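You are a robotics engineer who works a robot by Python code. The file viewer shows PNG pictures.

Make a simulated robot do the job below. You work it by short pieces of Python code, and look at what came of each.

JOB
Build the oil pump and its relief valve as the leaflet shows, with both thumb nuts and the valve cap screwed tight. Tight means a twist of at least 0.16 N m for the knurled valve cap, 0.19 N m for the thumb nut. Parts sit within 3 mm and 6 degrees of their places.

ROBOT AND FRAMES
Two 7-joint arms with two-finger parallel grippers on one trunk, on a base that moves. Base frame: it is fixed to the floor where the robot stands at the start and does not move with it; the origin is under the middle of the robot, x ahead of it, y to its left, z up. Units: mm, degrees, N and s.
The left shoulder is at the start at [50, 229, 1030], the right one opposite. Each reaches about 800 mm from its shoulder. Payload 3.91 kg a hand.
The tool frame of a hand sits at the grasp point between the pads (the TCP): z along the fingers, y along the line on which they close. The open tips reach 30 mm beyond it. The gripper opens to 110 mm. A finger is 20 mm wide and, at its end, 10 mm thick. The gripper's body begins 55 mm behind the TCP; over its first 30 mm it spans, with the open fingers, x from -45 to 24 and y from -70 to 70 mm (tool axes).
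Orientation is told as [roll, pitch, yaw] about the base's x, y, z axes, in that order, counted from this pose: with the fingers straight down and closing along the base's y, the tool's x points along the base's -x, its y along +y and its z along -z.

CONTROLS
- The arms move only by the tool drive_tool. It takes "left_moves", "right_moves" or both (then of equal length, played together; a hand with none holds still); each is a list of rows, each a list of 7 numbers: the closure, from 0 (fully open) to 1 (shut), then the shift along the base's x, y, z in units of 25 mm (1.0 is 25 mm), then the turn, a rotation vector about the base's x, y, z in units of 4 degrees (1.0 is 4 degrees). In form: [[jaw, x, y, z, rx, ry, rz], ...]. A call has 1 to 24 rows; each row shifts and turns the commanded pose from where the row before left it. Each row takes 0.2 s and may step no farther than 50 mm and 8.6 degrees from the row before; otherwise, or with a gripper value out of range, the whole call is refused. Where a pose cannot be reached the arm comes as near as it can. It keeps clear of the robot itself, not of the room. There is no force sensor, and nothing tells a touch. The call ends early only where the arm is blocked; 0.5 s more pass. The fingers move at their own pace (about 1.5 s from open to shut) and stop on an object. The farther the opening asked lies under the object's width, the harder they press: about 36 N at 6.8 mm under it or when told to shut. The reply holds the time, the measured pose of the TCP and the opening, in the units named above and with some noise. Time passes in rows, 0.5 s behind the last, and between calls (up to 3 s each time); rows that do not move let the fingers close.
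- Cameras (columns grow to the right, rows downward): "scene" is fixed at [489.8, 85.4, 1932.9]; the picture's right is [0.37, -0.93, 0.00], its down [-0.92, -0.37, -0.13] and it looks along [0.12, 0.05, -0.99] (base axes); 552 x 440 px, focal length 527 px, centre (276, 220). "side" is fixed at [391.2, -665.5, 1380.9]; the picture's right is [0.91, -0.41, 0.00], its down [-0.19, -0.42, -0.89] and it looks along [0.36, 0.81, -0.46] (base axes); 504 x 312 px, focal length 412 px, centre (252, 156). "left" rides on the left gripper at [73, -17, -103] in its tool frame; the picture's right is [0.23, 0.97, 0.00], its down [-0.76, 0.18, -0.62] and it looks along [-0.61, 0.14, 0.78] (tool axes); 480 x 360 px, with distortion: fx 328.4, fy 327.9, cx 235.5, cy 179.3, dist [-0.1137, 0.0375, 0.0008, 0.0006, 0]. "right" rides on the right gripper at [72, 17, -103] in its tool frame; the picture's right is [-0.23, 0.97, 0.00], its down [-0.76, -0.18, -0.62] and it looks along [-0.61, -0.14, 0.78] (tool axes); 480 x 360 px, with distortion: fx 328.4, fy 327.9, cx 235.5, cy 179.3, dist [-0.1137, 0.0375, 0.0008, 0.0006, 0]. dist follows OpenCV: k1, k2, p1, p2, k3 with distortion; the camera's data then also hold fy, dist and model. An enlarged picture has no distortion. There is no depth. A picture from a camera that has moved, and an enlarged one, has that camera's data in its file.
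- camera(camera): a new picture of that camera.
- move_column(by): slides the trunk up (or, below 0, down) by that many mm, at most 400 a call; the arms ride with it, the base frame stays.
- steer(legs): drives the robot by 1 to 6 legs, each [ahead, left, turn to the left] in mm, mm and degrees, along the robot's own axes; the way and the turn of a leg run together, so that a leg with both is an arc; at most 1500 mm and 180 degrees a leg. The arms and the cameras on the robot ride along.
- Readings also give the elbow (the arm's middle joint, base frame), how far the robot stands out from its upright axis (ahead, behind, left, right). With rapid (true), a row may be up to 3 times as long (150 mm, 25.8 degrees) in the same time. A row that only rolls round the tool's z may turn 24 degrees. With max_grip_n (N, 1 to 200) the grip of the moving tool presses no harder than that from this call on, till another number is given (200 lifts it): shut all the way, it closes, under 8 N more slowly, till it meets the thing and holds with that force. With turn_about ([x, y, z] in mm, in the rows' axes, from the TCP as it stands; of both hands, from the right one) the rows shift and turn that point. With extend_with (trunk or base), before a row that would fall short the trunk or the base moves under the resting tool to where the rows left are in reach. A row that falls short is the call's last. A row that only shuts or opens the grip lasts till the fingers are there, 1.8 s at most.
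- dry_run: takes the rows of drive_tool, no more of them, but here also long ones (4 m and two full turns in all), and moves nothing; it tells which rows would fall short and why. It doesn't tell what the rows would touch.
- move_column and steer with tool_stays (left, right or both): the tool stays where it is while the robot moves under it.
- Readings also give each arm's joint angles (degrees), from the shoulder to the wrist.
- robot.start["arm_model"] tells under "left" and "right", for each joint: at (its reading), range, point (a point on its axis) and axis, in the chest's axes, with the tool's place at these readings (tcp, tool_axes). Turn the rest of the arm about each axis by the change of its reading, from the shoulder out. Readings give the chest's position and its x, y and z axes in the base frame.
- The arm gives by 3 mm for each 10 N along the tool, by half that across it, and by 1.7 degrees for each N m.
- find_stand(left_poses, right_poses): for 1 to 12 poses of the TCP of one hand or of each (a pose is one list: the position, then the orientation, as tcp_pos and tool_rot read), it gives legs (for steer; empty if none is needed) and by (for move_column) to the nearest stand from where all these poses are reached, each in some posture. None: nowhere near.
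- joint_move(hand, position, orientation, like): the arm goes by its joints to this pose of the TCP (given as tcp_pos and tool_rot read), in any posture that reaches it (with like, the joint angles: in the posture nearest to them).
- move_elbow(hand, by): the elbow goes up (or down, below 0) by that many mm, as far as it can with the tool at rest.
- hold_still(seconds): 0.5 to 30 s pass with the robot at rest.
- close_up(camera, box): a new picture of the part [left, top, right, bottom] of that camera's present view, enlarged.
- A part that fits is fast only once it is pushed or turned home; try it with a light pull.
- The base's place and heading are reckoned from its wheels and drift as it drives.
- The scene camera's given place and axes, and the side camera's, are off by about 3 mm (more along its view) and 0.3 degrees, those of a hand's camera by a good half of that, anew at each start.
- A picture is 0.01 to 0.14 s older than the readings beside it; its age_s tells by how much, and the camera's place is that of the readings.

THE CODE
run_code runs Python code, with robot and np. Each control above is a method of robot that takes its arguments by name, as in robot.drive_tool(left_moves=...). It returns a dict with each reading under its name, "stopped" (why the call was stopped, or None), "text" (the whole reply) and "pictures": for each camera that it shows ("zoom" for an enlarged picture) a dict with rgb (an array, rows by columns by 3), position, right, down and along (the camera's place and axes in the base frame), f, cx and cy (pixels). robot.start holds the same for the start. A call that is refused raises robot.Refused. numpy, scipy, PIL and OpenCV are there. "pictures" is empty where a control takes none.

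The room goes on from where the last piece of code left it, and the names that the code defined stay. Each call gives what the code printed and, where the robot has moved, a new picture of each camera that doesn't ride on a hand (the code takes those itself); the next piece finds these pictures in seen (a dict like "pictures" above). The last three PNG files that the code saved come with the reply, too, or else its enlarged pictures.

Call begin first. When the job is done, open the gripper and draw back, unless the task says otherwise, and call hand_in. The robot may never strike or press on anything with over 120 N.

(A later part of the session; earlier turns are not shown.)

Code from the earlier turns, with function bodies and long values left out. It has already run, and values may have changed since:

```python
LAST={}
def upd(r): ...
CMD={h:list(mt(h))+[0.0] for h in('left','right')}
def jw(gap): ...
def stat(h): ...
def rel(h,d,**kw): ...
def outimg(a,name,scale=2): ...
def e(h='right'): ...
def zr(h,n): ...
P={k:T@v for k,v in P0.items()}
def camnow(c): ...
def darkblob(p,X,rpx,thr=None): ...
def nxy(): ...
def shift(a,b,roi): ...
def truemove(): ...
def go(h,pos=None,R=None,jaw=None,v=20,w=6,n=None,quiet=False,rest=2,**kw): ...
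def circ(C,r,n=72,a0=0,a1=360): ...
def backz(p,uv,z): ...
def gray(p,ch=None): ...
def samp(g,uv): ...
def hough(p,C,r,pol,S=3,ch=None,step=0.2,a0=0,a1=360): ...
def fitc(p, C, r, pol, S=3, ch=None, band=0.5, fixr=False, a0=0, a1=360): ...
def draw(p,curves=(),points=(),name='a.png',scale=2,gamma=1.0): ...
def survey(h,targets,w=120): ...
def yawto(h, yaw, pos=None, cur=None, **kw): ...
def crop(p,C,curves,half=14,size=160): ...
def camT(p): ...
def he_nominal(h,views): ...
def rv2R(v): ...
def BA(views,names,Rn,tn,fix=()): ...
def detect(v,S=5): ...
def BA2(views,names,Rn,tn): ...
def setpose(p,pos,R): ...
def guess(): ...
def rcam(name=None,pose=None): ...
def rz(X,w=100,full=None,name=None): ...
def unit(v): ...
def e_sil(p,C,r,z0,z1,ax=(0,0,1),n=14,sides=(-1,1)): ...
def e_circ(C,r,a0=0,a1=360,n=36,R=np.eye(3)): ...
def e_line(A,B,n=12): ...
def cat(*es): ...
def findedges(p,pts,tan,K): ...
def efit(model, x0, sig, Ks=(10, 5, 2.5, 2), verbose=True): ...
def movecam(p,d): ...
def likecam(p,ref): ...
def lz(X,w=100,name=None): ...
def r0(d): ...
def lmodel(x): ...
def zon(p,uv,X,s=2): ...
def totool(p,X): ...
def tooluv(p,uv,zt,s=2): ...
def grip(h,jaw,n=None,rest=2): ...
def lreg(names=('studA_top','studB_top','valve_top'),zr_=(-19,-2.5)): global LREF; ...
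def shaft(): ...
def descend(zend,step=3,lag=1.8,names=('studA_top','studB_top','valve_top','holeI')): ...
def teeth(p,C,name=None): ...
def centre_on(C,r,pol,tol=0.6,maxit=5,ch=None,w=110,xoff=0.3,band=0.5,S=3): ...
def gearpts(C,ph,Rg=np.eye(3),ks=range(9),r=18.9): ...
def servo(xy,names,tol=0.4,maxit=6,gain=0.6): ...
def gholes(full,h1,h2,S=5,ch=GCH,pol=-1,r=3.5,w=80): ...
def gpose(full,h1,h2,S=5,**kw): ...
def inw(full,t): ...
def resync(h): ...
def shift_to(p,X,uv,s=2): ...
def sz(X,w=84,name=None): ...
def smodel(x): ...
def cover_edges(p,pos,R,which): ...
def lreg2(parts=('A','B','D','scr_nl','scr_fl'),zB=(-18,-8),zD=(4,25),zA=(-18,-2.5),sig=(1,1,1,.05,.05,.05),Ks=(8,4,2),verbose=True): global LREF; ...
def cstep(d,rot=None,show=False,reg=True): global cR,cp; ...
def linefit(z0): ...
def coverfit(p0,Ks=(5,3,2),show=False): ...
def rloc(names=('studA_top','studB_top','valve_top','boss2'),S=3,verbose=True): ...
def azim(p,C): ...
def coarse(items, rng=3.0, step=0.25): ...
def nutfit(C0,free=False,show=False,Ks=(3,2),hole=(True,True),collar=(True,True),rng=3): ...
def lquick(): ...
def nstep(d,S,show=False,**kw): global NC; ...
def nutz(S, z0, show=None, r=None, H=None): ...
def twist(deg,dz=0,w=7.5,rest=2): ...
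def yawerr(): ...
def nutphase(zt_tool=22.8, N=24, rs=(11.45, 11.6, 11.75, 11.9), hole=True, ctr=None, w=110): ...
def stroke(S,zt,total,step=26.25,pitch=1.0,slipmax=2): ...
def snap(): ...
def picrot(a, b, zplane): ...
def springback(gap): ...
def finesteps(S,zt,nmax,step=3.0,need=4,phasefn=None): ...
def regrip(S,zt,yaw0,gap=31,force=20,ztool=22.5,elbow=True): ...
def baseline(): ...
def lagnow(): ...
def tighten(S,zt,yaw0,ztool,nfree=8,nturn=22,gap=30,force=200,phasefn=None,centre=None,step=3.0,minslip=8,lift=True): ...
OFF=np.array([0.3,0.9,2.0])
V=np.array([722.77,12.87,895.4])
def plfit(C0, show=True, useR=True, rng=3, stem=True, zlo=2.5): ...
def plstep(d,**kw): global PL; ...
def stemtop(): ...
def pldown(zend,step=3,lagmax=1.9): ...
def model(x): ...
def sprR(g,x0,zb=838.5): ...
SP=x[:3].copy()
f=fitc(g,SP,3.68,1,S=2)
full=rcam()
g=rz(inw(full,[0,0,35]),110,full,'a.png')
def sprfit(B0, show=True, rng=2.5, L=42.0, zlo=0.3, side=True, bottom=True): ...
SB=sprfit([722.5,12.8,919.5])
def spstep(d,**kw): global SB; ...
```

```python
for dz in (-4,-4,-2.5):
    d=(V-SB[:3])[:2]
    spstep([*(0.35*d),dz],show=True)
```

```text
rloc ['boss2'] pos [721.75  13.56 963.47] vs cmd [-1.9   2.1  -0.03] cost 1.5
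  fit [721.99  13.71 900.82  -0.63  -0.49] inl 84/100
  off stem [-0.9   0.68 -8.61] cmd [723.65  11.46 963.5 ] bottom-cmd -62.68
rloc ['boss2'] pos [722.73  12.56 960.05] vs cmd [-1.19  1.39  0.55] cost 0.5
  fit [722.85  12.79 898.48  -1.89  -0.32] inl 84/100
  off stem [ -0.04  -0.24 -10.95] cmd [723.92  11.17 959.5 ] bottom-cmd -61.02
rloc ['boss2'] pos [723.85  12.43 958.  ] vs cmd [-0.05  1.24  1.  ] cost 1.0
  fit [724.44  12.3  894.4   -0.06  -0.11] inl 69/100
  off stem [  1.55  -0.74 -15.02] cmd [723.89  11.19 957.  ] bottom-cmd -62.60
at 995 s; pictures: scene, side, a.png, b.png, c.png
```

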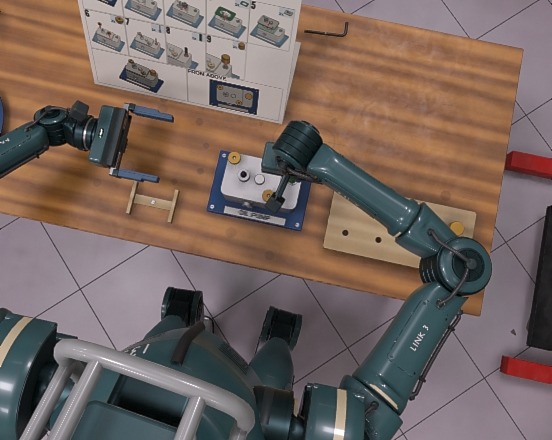

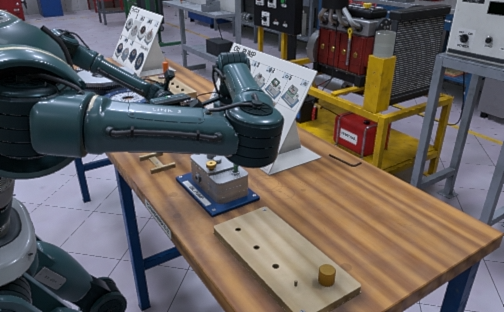

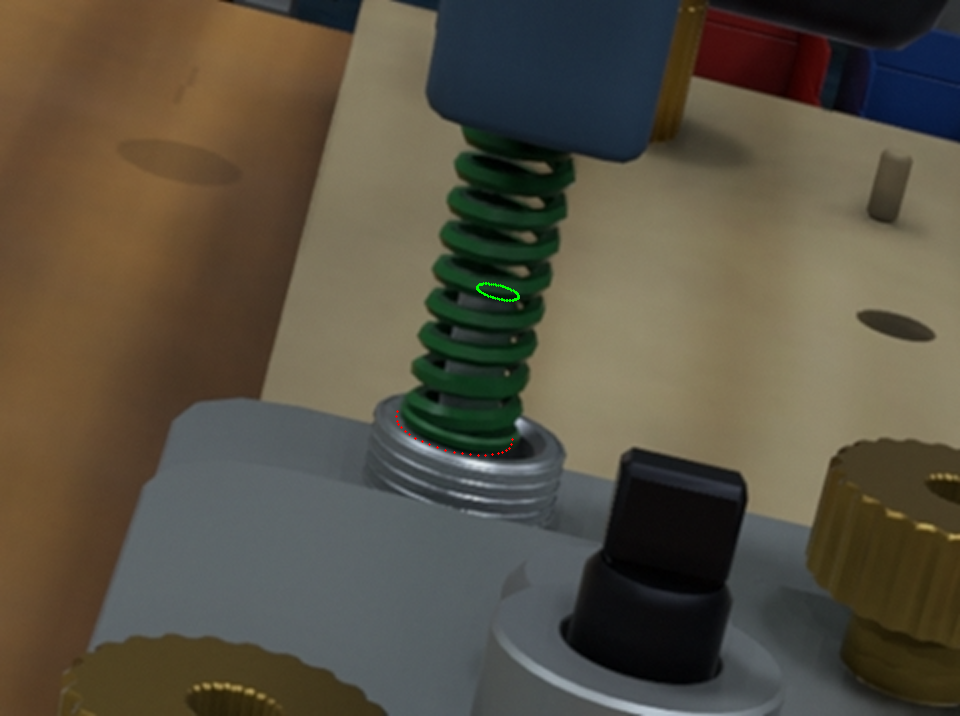

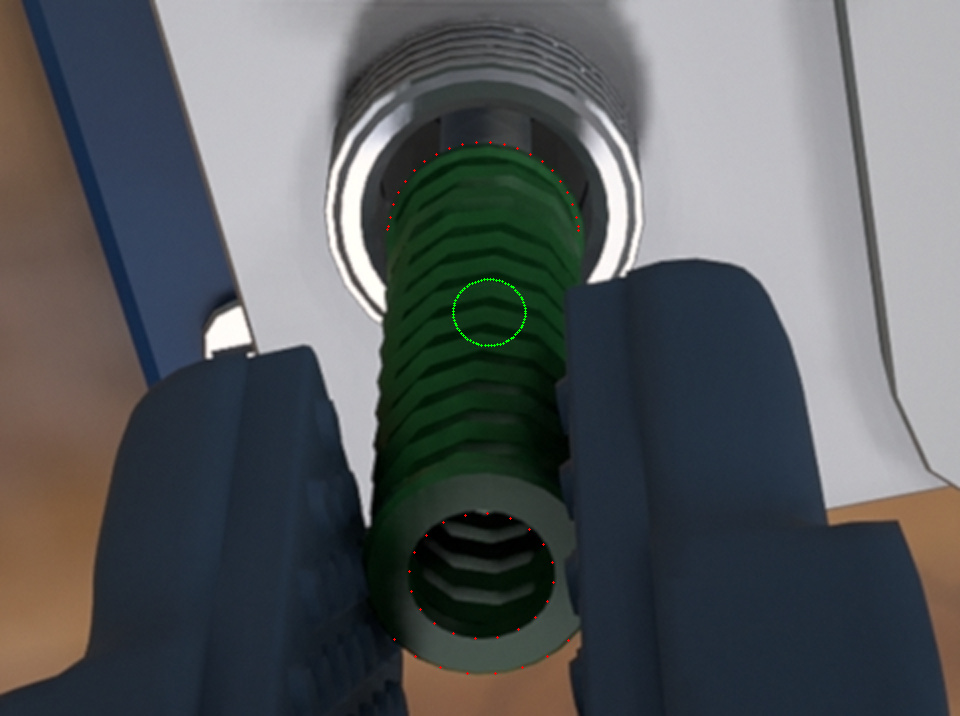

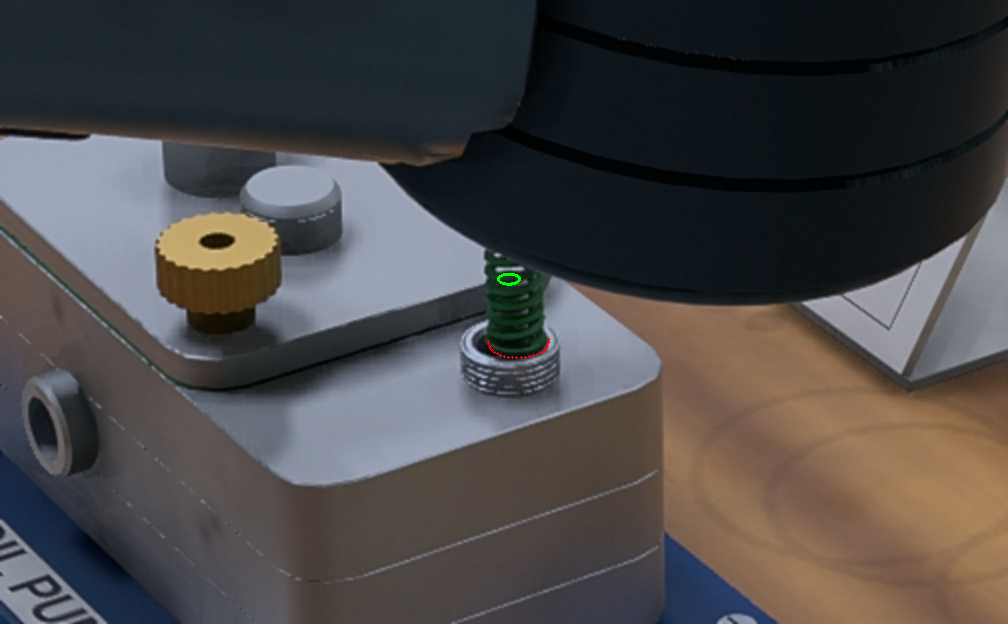

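```python
rel('right',[-0.8,0.2,0],quiet=True)
def spdown(zend,step=3,lagmax=2.0,xy=(722.4,12.8),gain=0.3):
    d=np.zeros(2)
    while CMD['right'][0][2]>zend+0.01:
        rel('right',[*(gain*d),-min(step,CMD['right'][0][2]-zend)],v=2,quiet=True)
        full=rloc(('boss2',),S=4);dd=full['pose'][0]-CMD['right'][0];d=np.array(xy)-full['pose'][0][:2]
        C=inw(full,[0.6,0.1,19.6]);g=rz(C,110,full);f=fitc(g,C,3.7,1,S=2);print('    top in tool',totool(g,f['C']) if f else None,'err',e()-OFF)
        if dd[2]>lagmax: print('LAG');break
    outimg(g['rgb'],'b.png');lz(V+[0,0,12],80,'a.png')
spdown(948,step=2.25)
```

```text
rloc ['boss2'] pos [722.76  13.42 956.21] vs cmd [-0.33  2.03  1.46] cost 0.7
    top in tool [ 0.68  0.13 19.6 ] err [-0.33  2.33  2.75]
rloc ['boss2'] pos [722.84  13.35 953.56] vs cmd [-0.15  2.14  1.06] cost 1.4
    top in tool [ 0.68  0.13 19.6 ] err [0.02 1.56 1.5 ]
rloc ['boss2'] pos [721.95  13.04 951.02] vs cmd [-0.91  2.    0.77] cost 0.8
    top in tool [ 0.7   0.14 19.6 ] err [-0.17  2.79  1.95]
rloc ['boss2'] pos [722.15  13.09 948.8 ] vs cmd [-0.84  2.12  0.8 ] cost 1.0
    top in tool [ 0.7   0.15 19.6 ] err [-0.95  2.06  1.3 ]
at 1000 s; pictures: scene, side, b.png, a.png
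```

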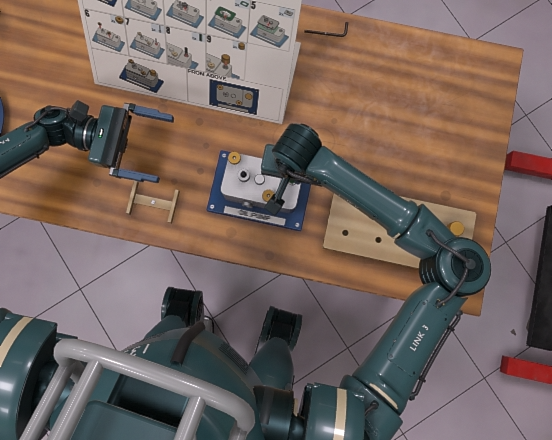

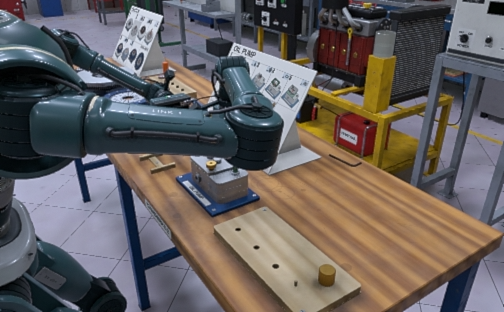

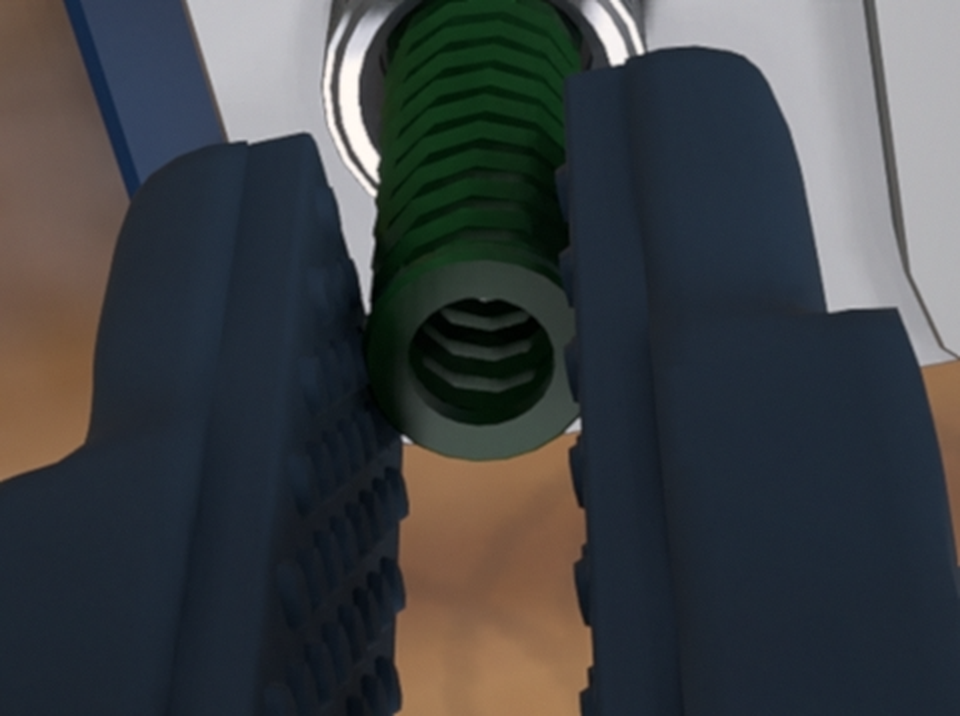

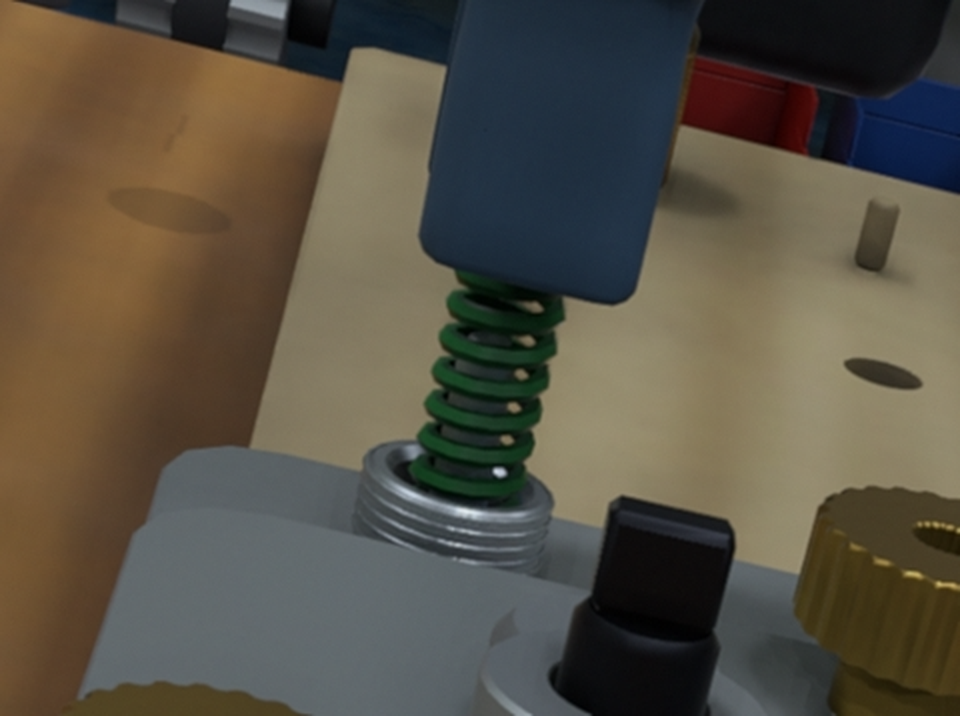

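```python
spdown(927.0,step=3,xy=(723.0,12.8))
```

```text
rloc ['boss2'] pos [722.78  13.14 946.37] vs cmd [-0.21  2.17  1.37] cost 0.6
    top in tool [ 0.7   0.15 19.6 ] err [-0.13  2.73  2.5 ]
rloc ['boss2'] pos [722.61  13.62 942.53] vs cmd [-0.45  2.74  0.53] cost 2.2
    top in tool [ 0.7   0.15 19.6 ] err [-0.21  2.13  0.2 ]
rloc ['boss2'] pos [722.24  12.88 940.38] vs cmd [-0.93  2.25  1.38] cost 1.3
    top in tool [ 0.69  0.16 19.6 ] err [-0.46  2.19  2.8 ]
rloc ['boss2'] pos [722.02  12.97 937.34] vs cmd [-1.39  2.37  1.34] cost 1.5
    top in tool [ 0.73  0.15 19.6 ] err [-1.92  2.12  2.4 ]
rloc ['boss2'] pos [722.63  12.21 934.84] vs cmd [-1.07  1.66  1.84] cost 0.6
    top in tool [ 0.71  0.15 19.6 ] err [-2.01  1.63  3.5 ]
rloc ['boss2'] pos [722.96  12.38 931.1 ] vs cmd [-0.84  1.65  1.1 ] cost 1.1
    top in tool [ 0.73  0.15 19.6 ] err [-1.41  0.82  1.6 ]
rloc ['boss2'] pos [723.3   12.24 928.25] vs cmd [-0.52  1.38  1.25] cost 0.3
    top in tool [ 0.65  0.13 19.6 ] err [-0.43  1.75  2.6 ]
at 1006 s; pictures: scene, side, b.png, a.png
```

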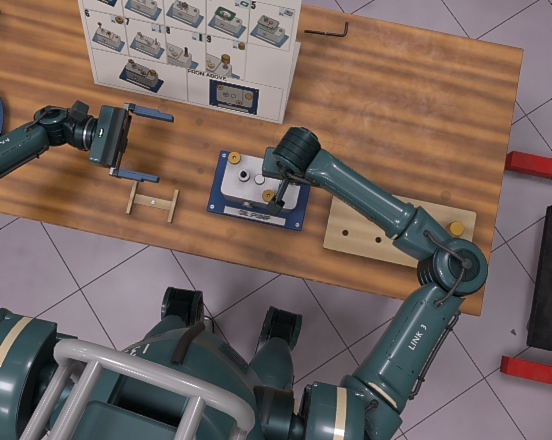

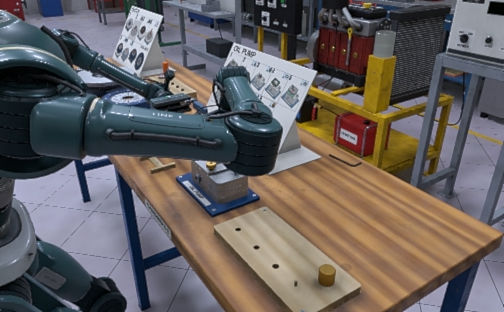

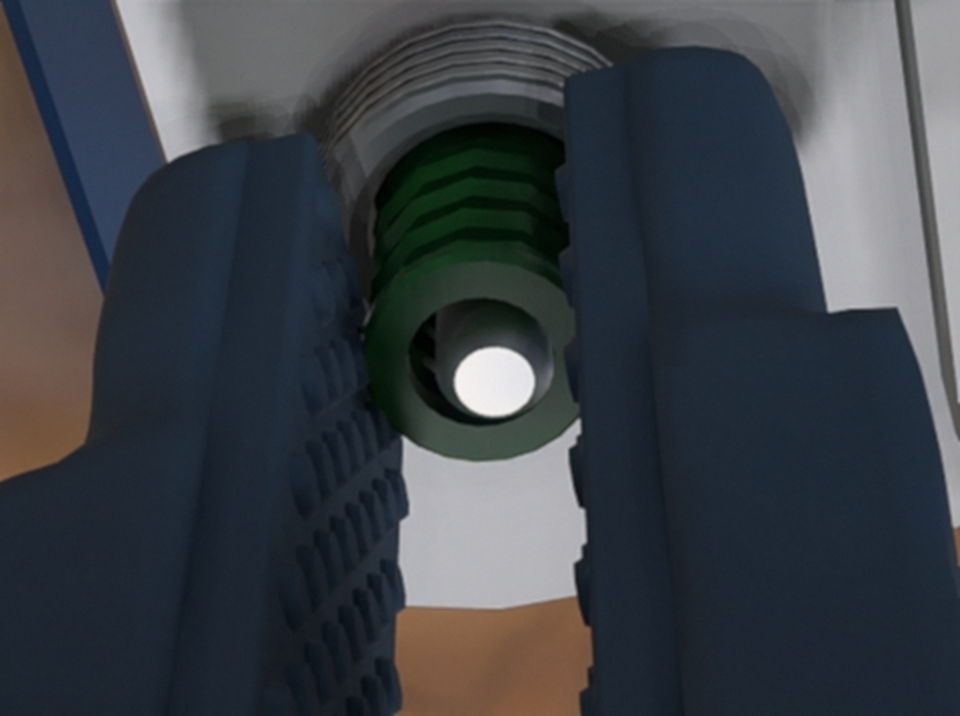

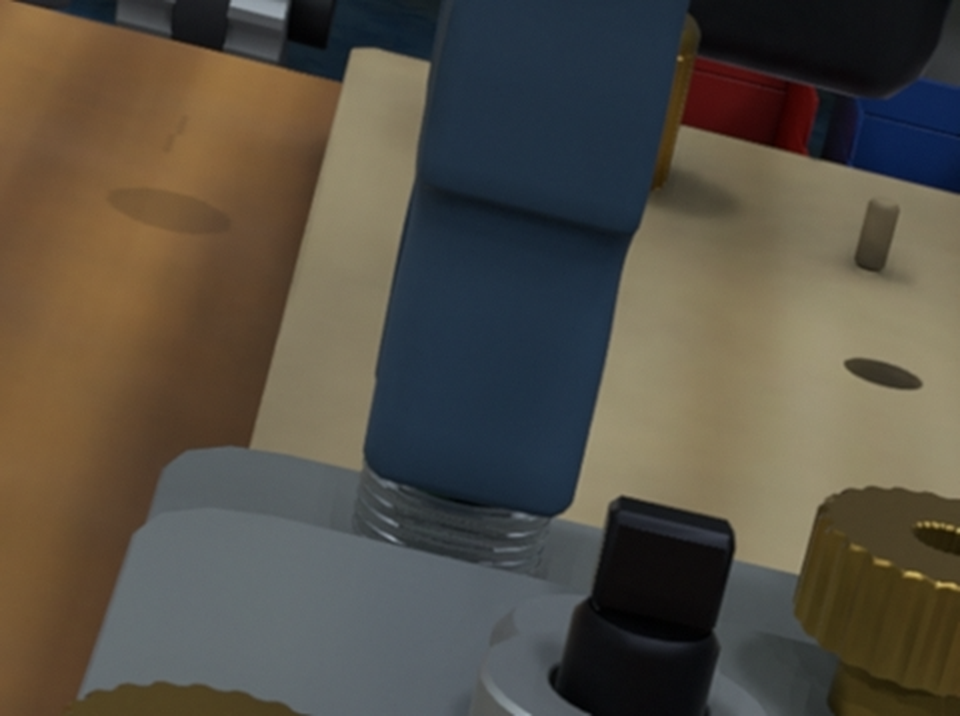

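```python
grip('right',jw(22),rest=3)
rel('right',[0,0,35],v=5)
full=rloc(('boss2','valve_top'),S=4)
g=rz(V+[0,0,8],90,full)
lquick();q=lz(V+[0,0,10],80)
def model(x): return [(p_,cat(e_sil(p_,x[:3],2.9,-3,-1.3,n=3),e_circ(x[:3],2.1,n=16),e_circ(x[3:6],5.85,azim(p_,V)-140,azim(p_,V)+140,24))) for p_ in (q,g)]
x=efit(model,np.r_[P['stem_top'],V[0],V[1],904.5],[2,2,2,2,2,2],Ks=(8,4,2));print(x[:3]-V,x[3:]-V)
draw(q,[model(x)[0][1][0]],name='a.png');draw(g,[model(x)[1][1][0]],name='b.png');
```

```text
gap 21.7
right pos [724.49  14.07 967.7 ] rpy [ 0.  -0.2  0. ] err [0.67 3.22 5.7 ] [ 0.  -0.2  0. ] gap 21.7 q [81.1, 28.7, -81.5, 97.5, -97.4, 95.0, -112.3]
rloc ['boss2'] pos [724.27  13.6  964.26] vs cmd [0.45 2.75 2.26] cost 2.1
  fit [723.08  13.32 909.63 722.81  12.9  905.08] inl 56/92
[ 0.31  0.45 14.23] [0.04 0.03 9.68]
at 1009 s; pictures: scene, side, a.png, b.png
```

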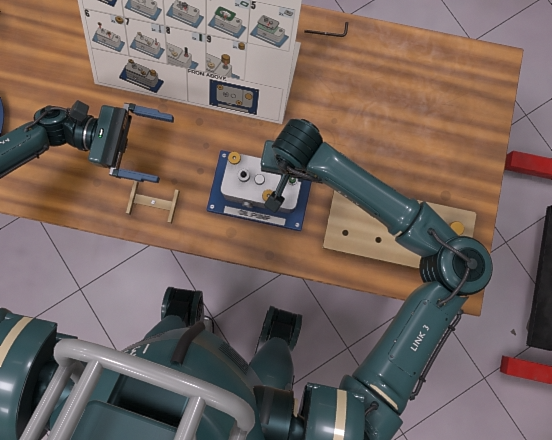

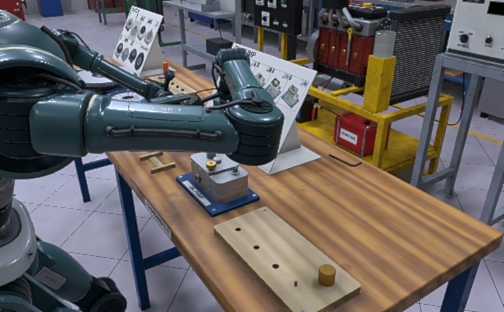

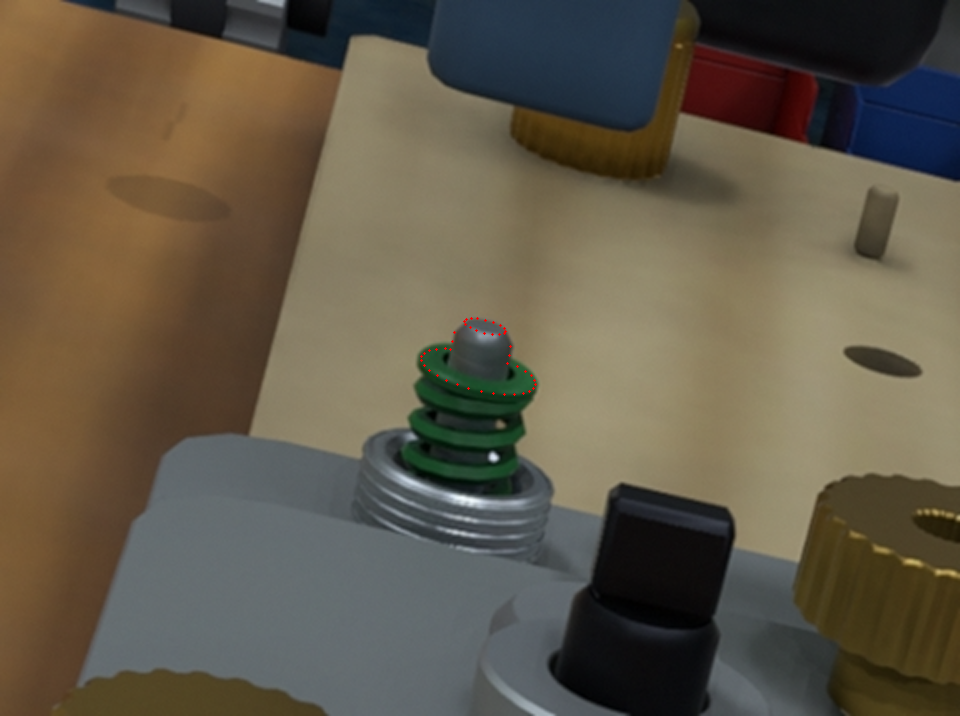

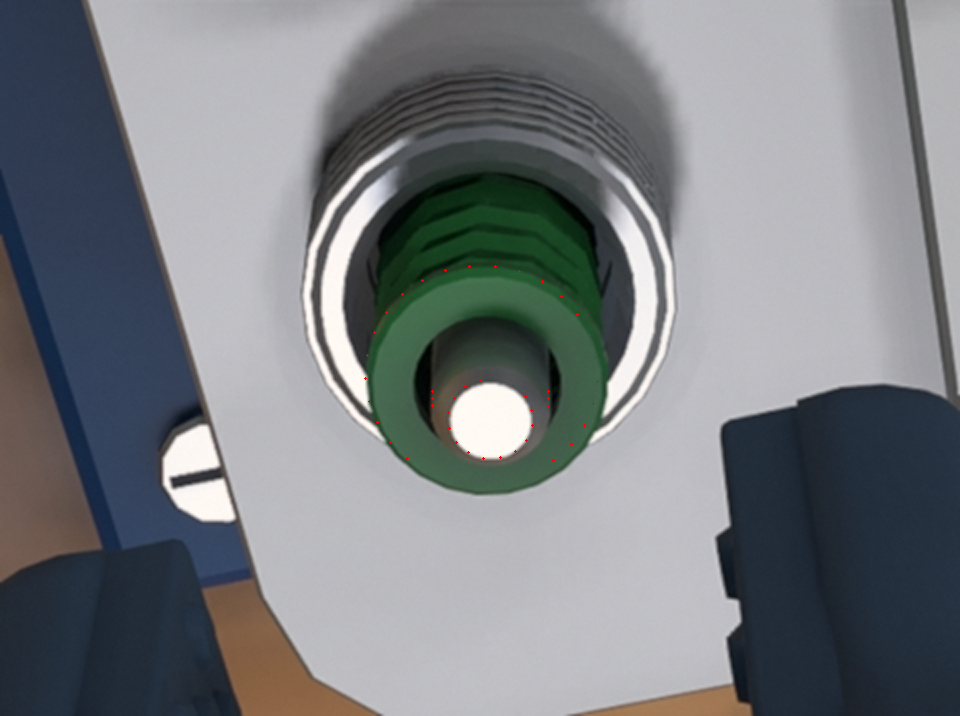

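```python
P['stem_top']=x[:3].copy();P['spring_in']=x[3:].copy()
go('right',[723,11,985],v=12,jaw=jw(46),quiet=True)
go('right',[698,-333.5,985],v=22,quiet=True)
go('right',[698,-333.5,915],v=12)
full=rcam('c.png');CP=np.array([698,-333.5,866.5])
g=rz(CP-[0,0,10],130,full,'a.png');s_=sz(CP-[0,0,10],84,'b.png')
```

```text
right pos [ 697.36 -331.03  918.6 ] rpy [-0.  -0.1  0. ] err [-0.64  2.47  3.6 ] [ 0.  -0.1  0. ] gap 45.7 q [69.9, 74.5, -77.3, 95.3, -95.9, 83.7, -159.6]
at 1016 s; pictures: scene, side, c.png, a.png, b.png
```

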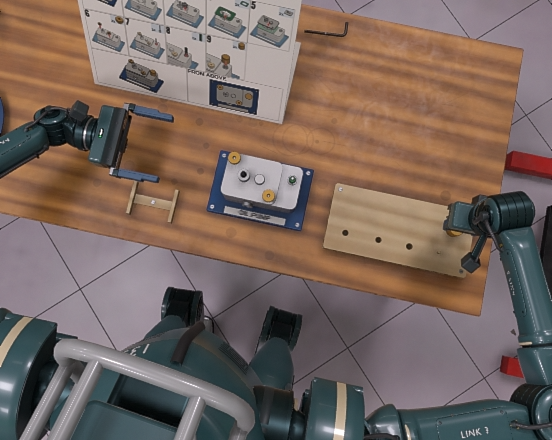

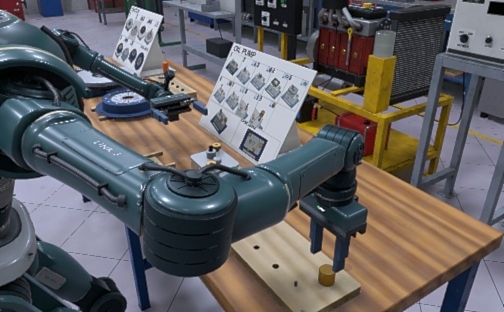

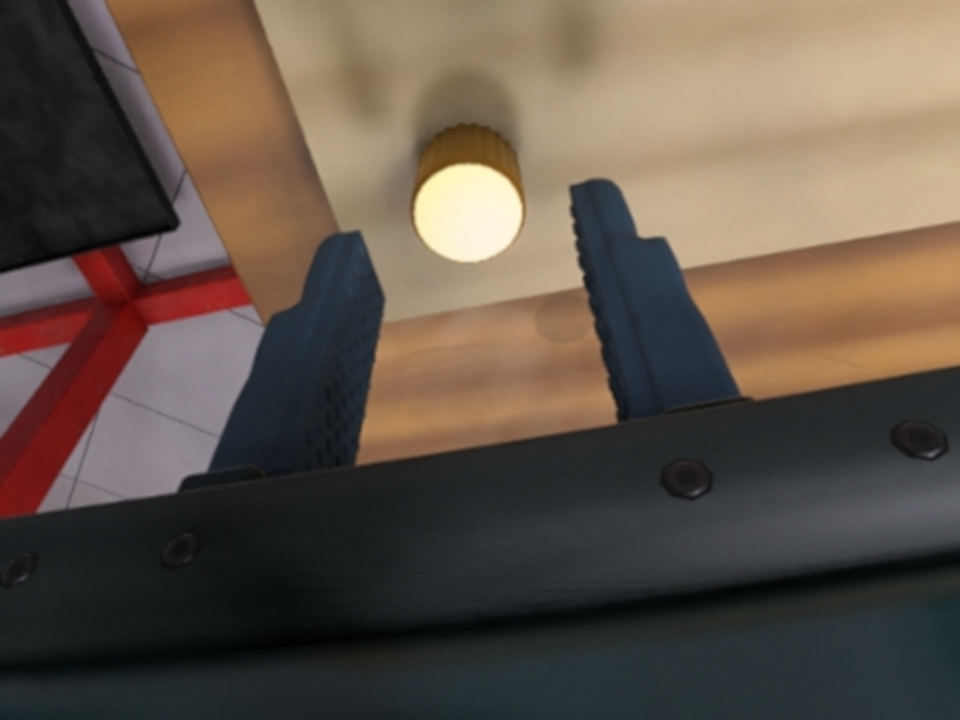

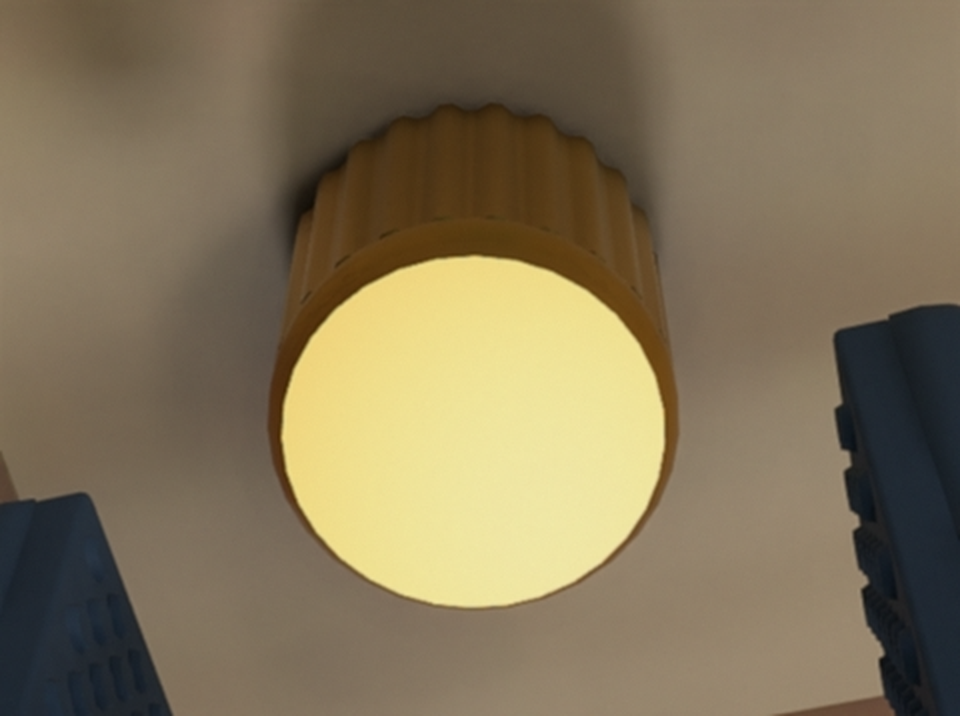

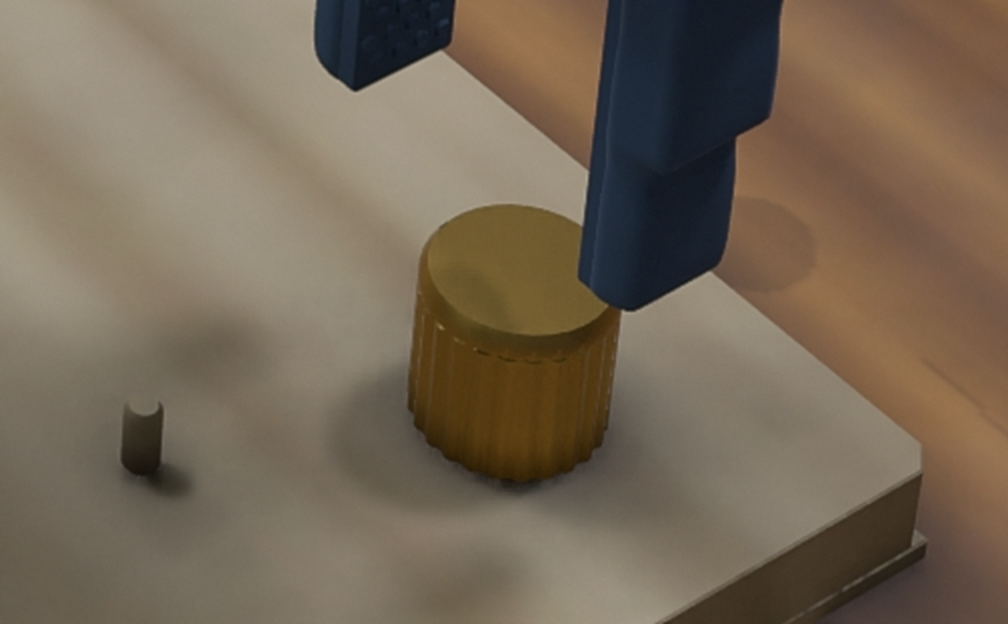

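```python
def capR(g,x0,zb=838.5):
    def model(x):
        C=x[:3];rt,ro=x[3:5];az=azim(g,C)
        return [(g,cat(e_circ(C,rt,n=40),e_sil(g,C,ro,-3,-1.5,n=6),e_circ([C[0],C[1],zb],ro-0.35,az-50,az+50,30)))]
    x0=np.array(x0,float)
    x=efit(model,x0,[2,2,2,.7,.7],Ks=(12,6,3));return x,model(x)
f=fitc(g,CP,13.8,-1,S=3,band=0.8);print(f)
x,m=capR(g,[*f['C'],f['r'],15]);print(totool(g,x[:3]));CP=x[:3].copy();CRT=x[3]
draw(g,[m[0][1][0]],name='a.png')
# side: height and radius
def model(x):
    C=x[:3];az=azim(s_,C)
    return [(s_,cat(e_circ(C,x[3],az-150,az+30,24),e_sil(s_,C,x[4],-24,-10,n=8),e_circ(C-[0,0,x[5]],x[4]-0.35,az-60,az+60,30)))]
x0=np.r_[CP,CRT,15,28];x0[:3]+=coarse(model(x0),2.5)
y=efit(model,x0,[2,2,0.5,.7,.7,2],Ks=(6,3,2));draw(s_,[model(y)[0][1][0]],name='b.png');
```

```text
{'C': array([ 698.92, -334.23,  866.5 ]), 'r': np.float64(13.629389106903206), 'uv': array([236.2 , 219.93]), 'inl': 1.0, 'sc': np.float64(36.49642759386552)}
  fit [ 697.44 -333.87  869.5    13.38   13.34] inl 66/82
[ 0.22 -1.08 46.22]
  fit [ 697.12 -336.56  867.5    13.87   14.93   27.65] inl 64/70
at 1016 s; pictures: a.png, b.png
```

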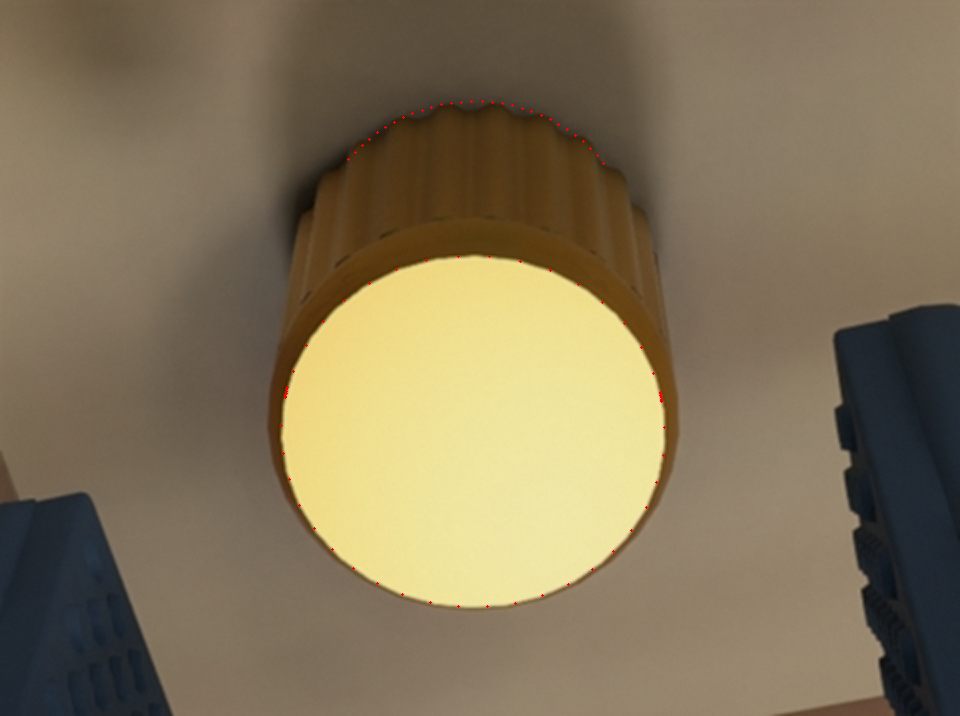

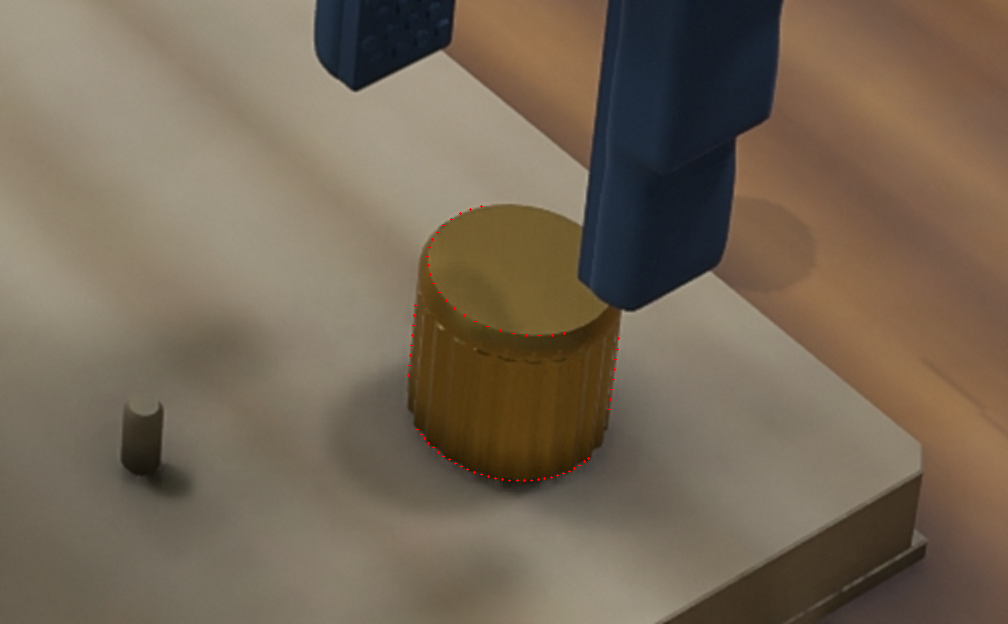

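```python
CP=np.array([699.1,-334.25,866.0]);CRT=13.67
go('right',[699,-334.8,899],v=5,quiet=True)
g,f=centre_on(CP,CRT,-1,tol=0.8,maxit=3,w=140,S=3,band=0.6)
go('right',[CMD['right'][0][0],CMD['right'][0][1],881],v=4,quiet=True)
g,f=centre_on(f['C'],CRT,-1,tol=0.35,maxit=6,w=150,S=3,band=0.6)
draw(g,[circ(f['C'],f['r'])],name='a.png');sz(CP-[0,0,5],84,'b.png');stat('right')
```

```text
in tool [ 0.93 -0.26 33.85] r 13.71 inl 1.00
in tool [ 0.17  0.65 15.31] r 13.72 inl 0.75
in tool [ 0.86 -0.58 15.22] r 13.73 inl 0.75
in tool [ 0.98 -0.56 15.27] r 13.73 inl 0.74
in tool [ 0.14 -0.27 16.03] r 13.70 inl 0.76
right pos [ 699.5 -331.6  885.3] rpy [ 0.  -0.2  0. ] err [1.33 3.57 4.3 ] [ 0.  -0.2  0. ] gap 45.7 q [68.3, 73.1, -81.2, 92.9, -96.9, 78.2, -160.1]
at 1021 s; pictures: scene, side, a.png, b.png
```

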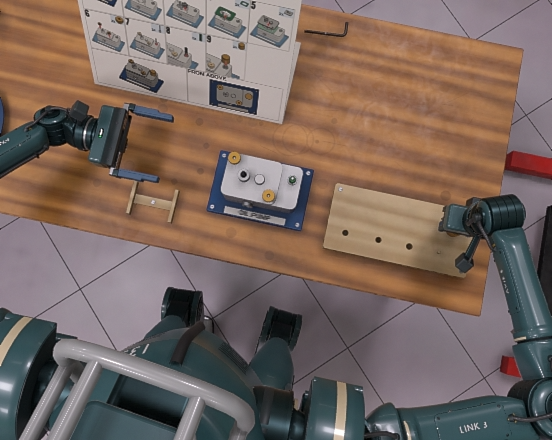

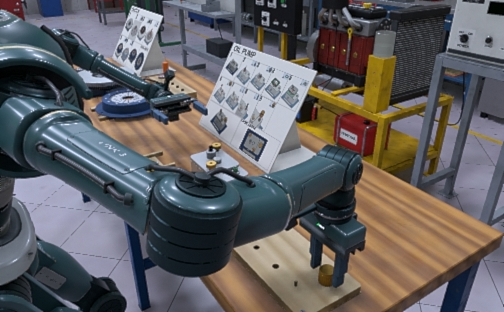

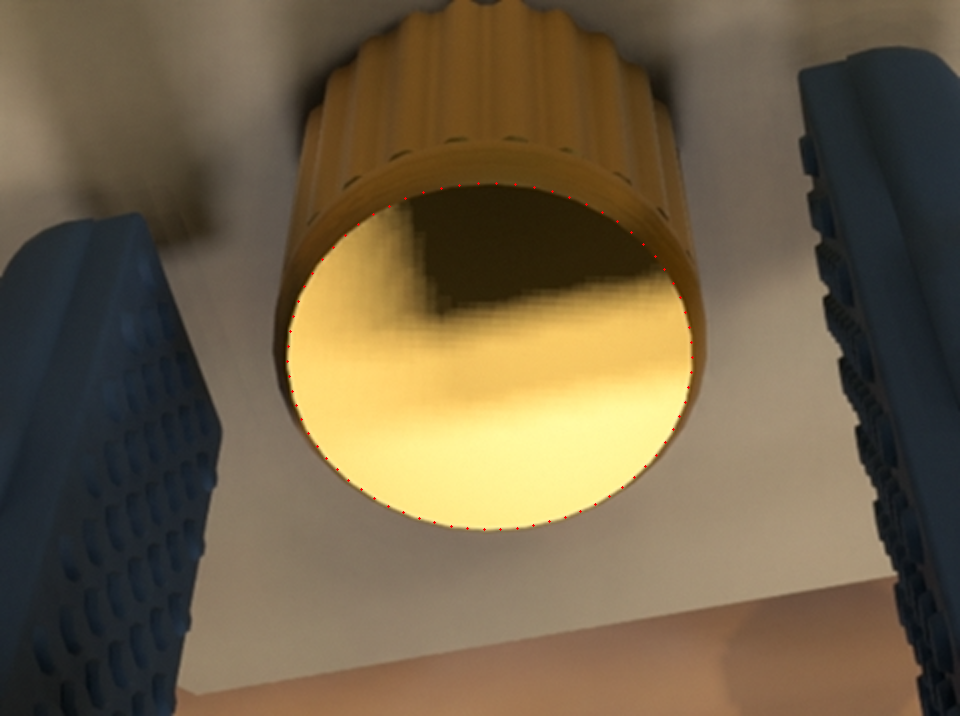

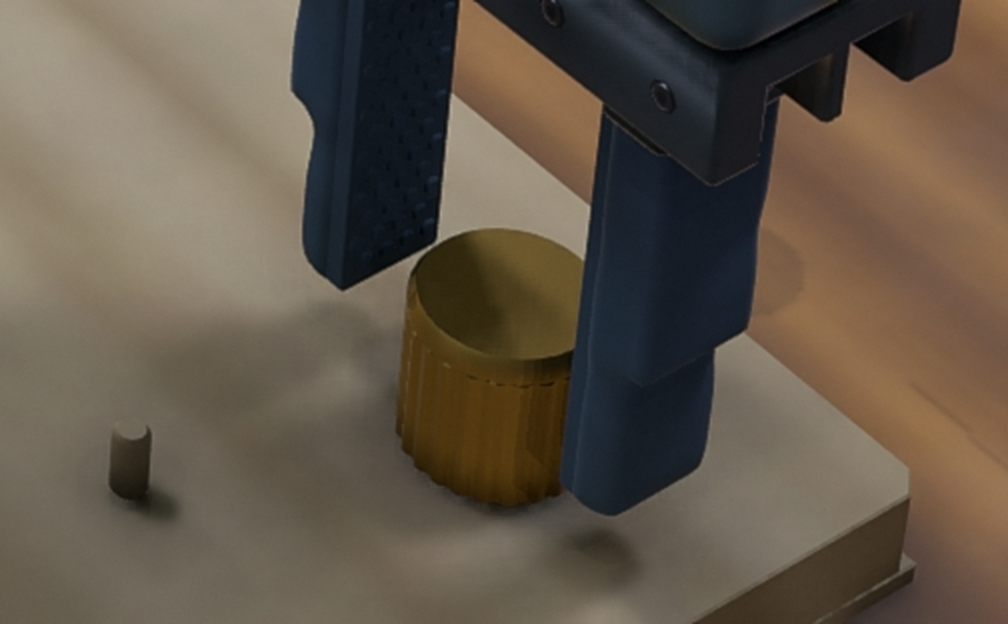

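```python
grip('right',1.0,30,rest=4)
full=rcam();g=rz(f['C'],150,full);f=fitc(g,f['C'],CRT,-1,S=2,band=0.6);print('held',totool(g,f['C']),f['r'],f['inl'])
rel('right',[0,0,25],v=3,quiet=True)
go('right',[698,-333.5,985],v=12,quiet=True)
go('right',[723,11.3,985],v=20,quiet=True)
go('right',[723,11.3,962],v=5)
full=rloc(('boss2',),S=4);g=rz(inw(full,[0,0,28]),150,full,'b.png')
lquick();q=lz(V+[0,0,22],80,'a.png');s_=sz(V+[0,0,22],84,'c.png')
```

```text
gap 29.0
held [ 0.41  0.14 16.12] 13.691751754627967 0.75
right pos [723.72  13.09 967.  ] rpy [ 0.  -0.2  0. ] err [0.72 1.79 5.  ] [ 0.  -0.2  0. ] gap 29.0 q [79.2, 28.9, -80.1, 97.9, -98.9, 95.7, -112.4]
rloc ['boss2'] pos [722.98  12.21 963.43] vs cmd [-0.02  0.91  1.43] cost 0.2
at 1032 s; pictures: scene, side, b.png, a.png, c.png
```

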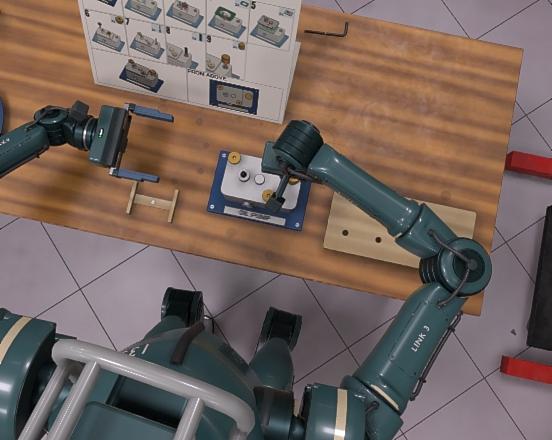

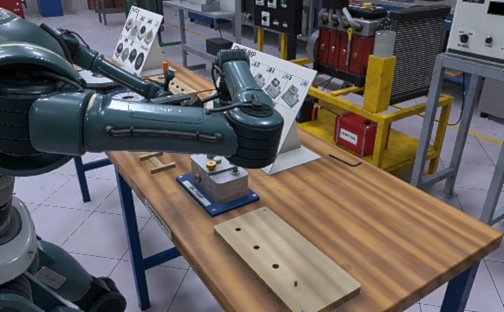

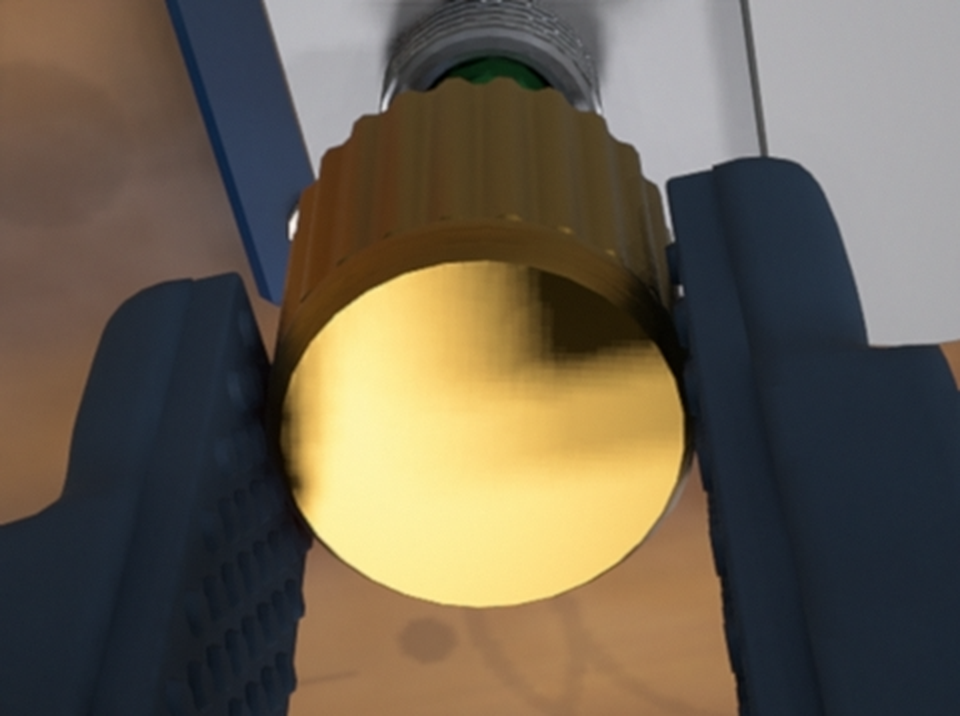

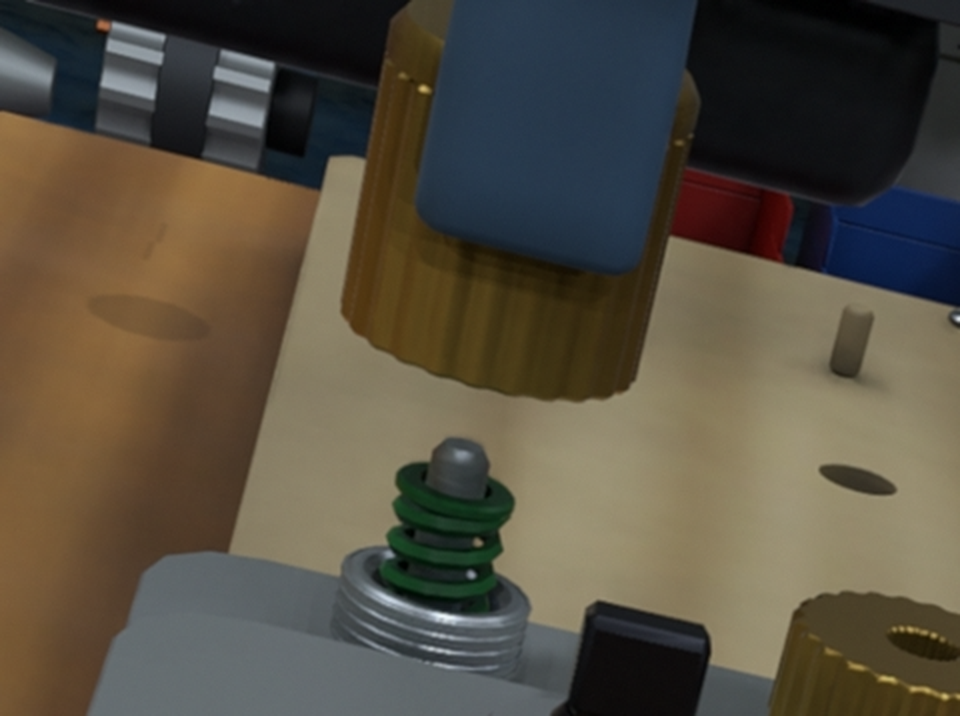

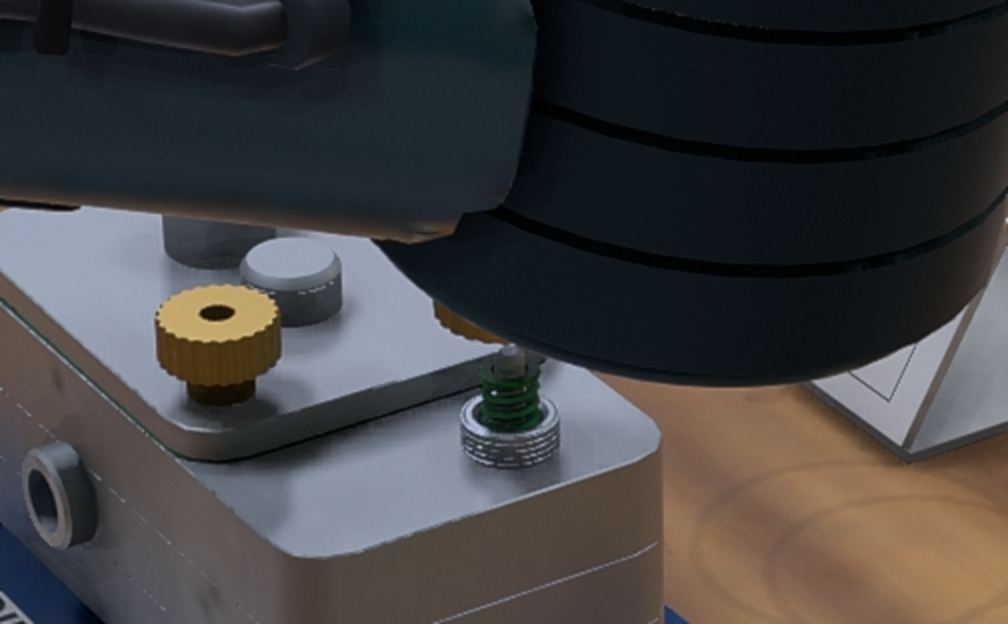

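```python
print(LAST['right_elbow'])
r=upd(robot.move_elbow(hand='right',by=60.));print(LAST['right_elbow'],r['stopped']);stat('right')
twist(45,w=5);stat('right');print(LAST['right_elbow'])
CR,CH=14.95,28.0
def capfit(B0,show=True,rng=2.5,free=False,side=True,verbose=True,zs=(1,10),bottomL=True):
    # B: centre of the cap's lower rim
    B0=np.array(B0,float);lquick();ps=[lz(B0+[0,0,8],80)]
    if side: ps.append(sz(B0+[0,0,8],84))
    def model(x):
        B=x[:3];r=x[3] if free else CR;ax=unit([x[4]/100,x[5]/100,1]) if free else (0,0,1);out=[]
        for i,p_ in enumerate(ps):
            az=azim(p_,B);es=[e_sil(p_,B,r-0.1,*zs,ax=ax,n=10)]
            if i or bottomL: es.append(e_circ(B,r-0.3,az-70,az+70,36))
            out.append((p_,cat(*es)))
        return out
    x0=np.r_[B0,CR,0,0] if free else B0.copy()
    if rng: x0[:3]+=coarse(model(x0),rng)
    x=efit(model,x0,[3,3,3,.5,2,2][:len(x0)],Ks=(5,3,2.5),verbose=verbose)
    if show:
        for (p_,e_),nm in zip(model(x),('a.png','b.png')): draw(p_,[e_[0],circ(V,9.95)],name=nm)
    return x
CB=capfit([722.6,12.3,919.3],free=True,rng=4);print(CB[:3]-V)
rcam('c.png');
```

```text
[624.9, -154.6, 1128.1]
[629.0, -154.1, 1187.3] None
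right pos [723.55  13.32 967.2 ] rpy [ 0.  -0.2  0. ] err [0.55 2.02 5.2 ] [ 0.  -0.2  0. ] gap 29.0 q [92.0, 29.2, -96.2, 97.9, -89.1, 84.4, -111.6]
right pos [724.62  13.65 964.8 ] rpy [ 0.2 -0.1 45.1] err [1.62 2.35 2.8 ] [0.21 0.07 0.1 ] gap 29.0 q [91.1, 29.3, -95.3, 97.7, -89.5, 85.1, -157.0]
[626.6, -153.9, 1179.2]
  fit [722.49  12.93 918.73  15.    -0.74  -0.68] inl 110/112
[-0.28  0.06 23.33]
at 1036 s; pictures: scene, side, a.png, b.png, c.png
```

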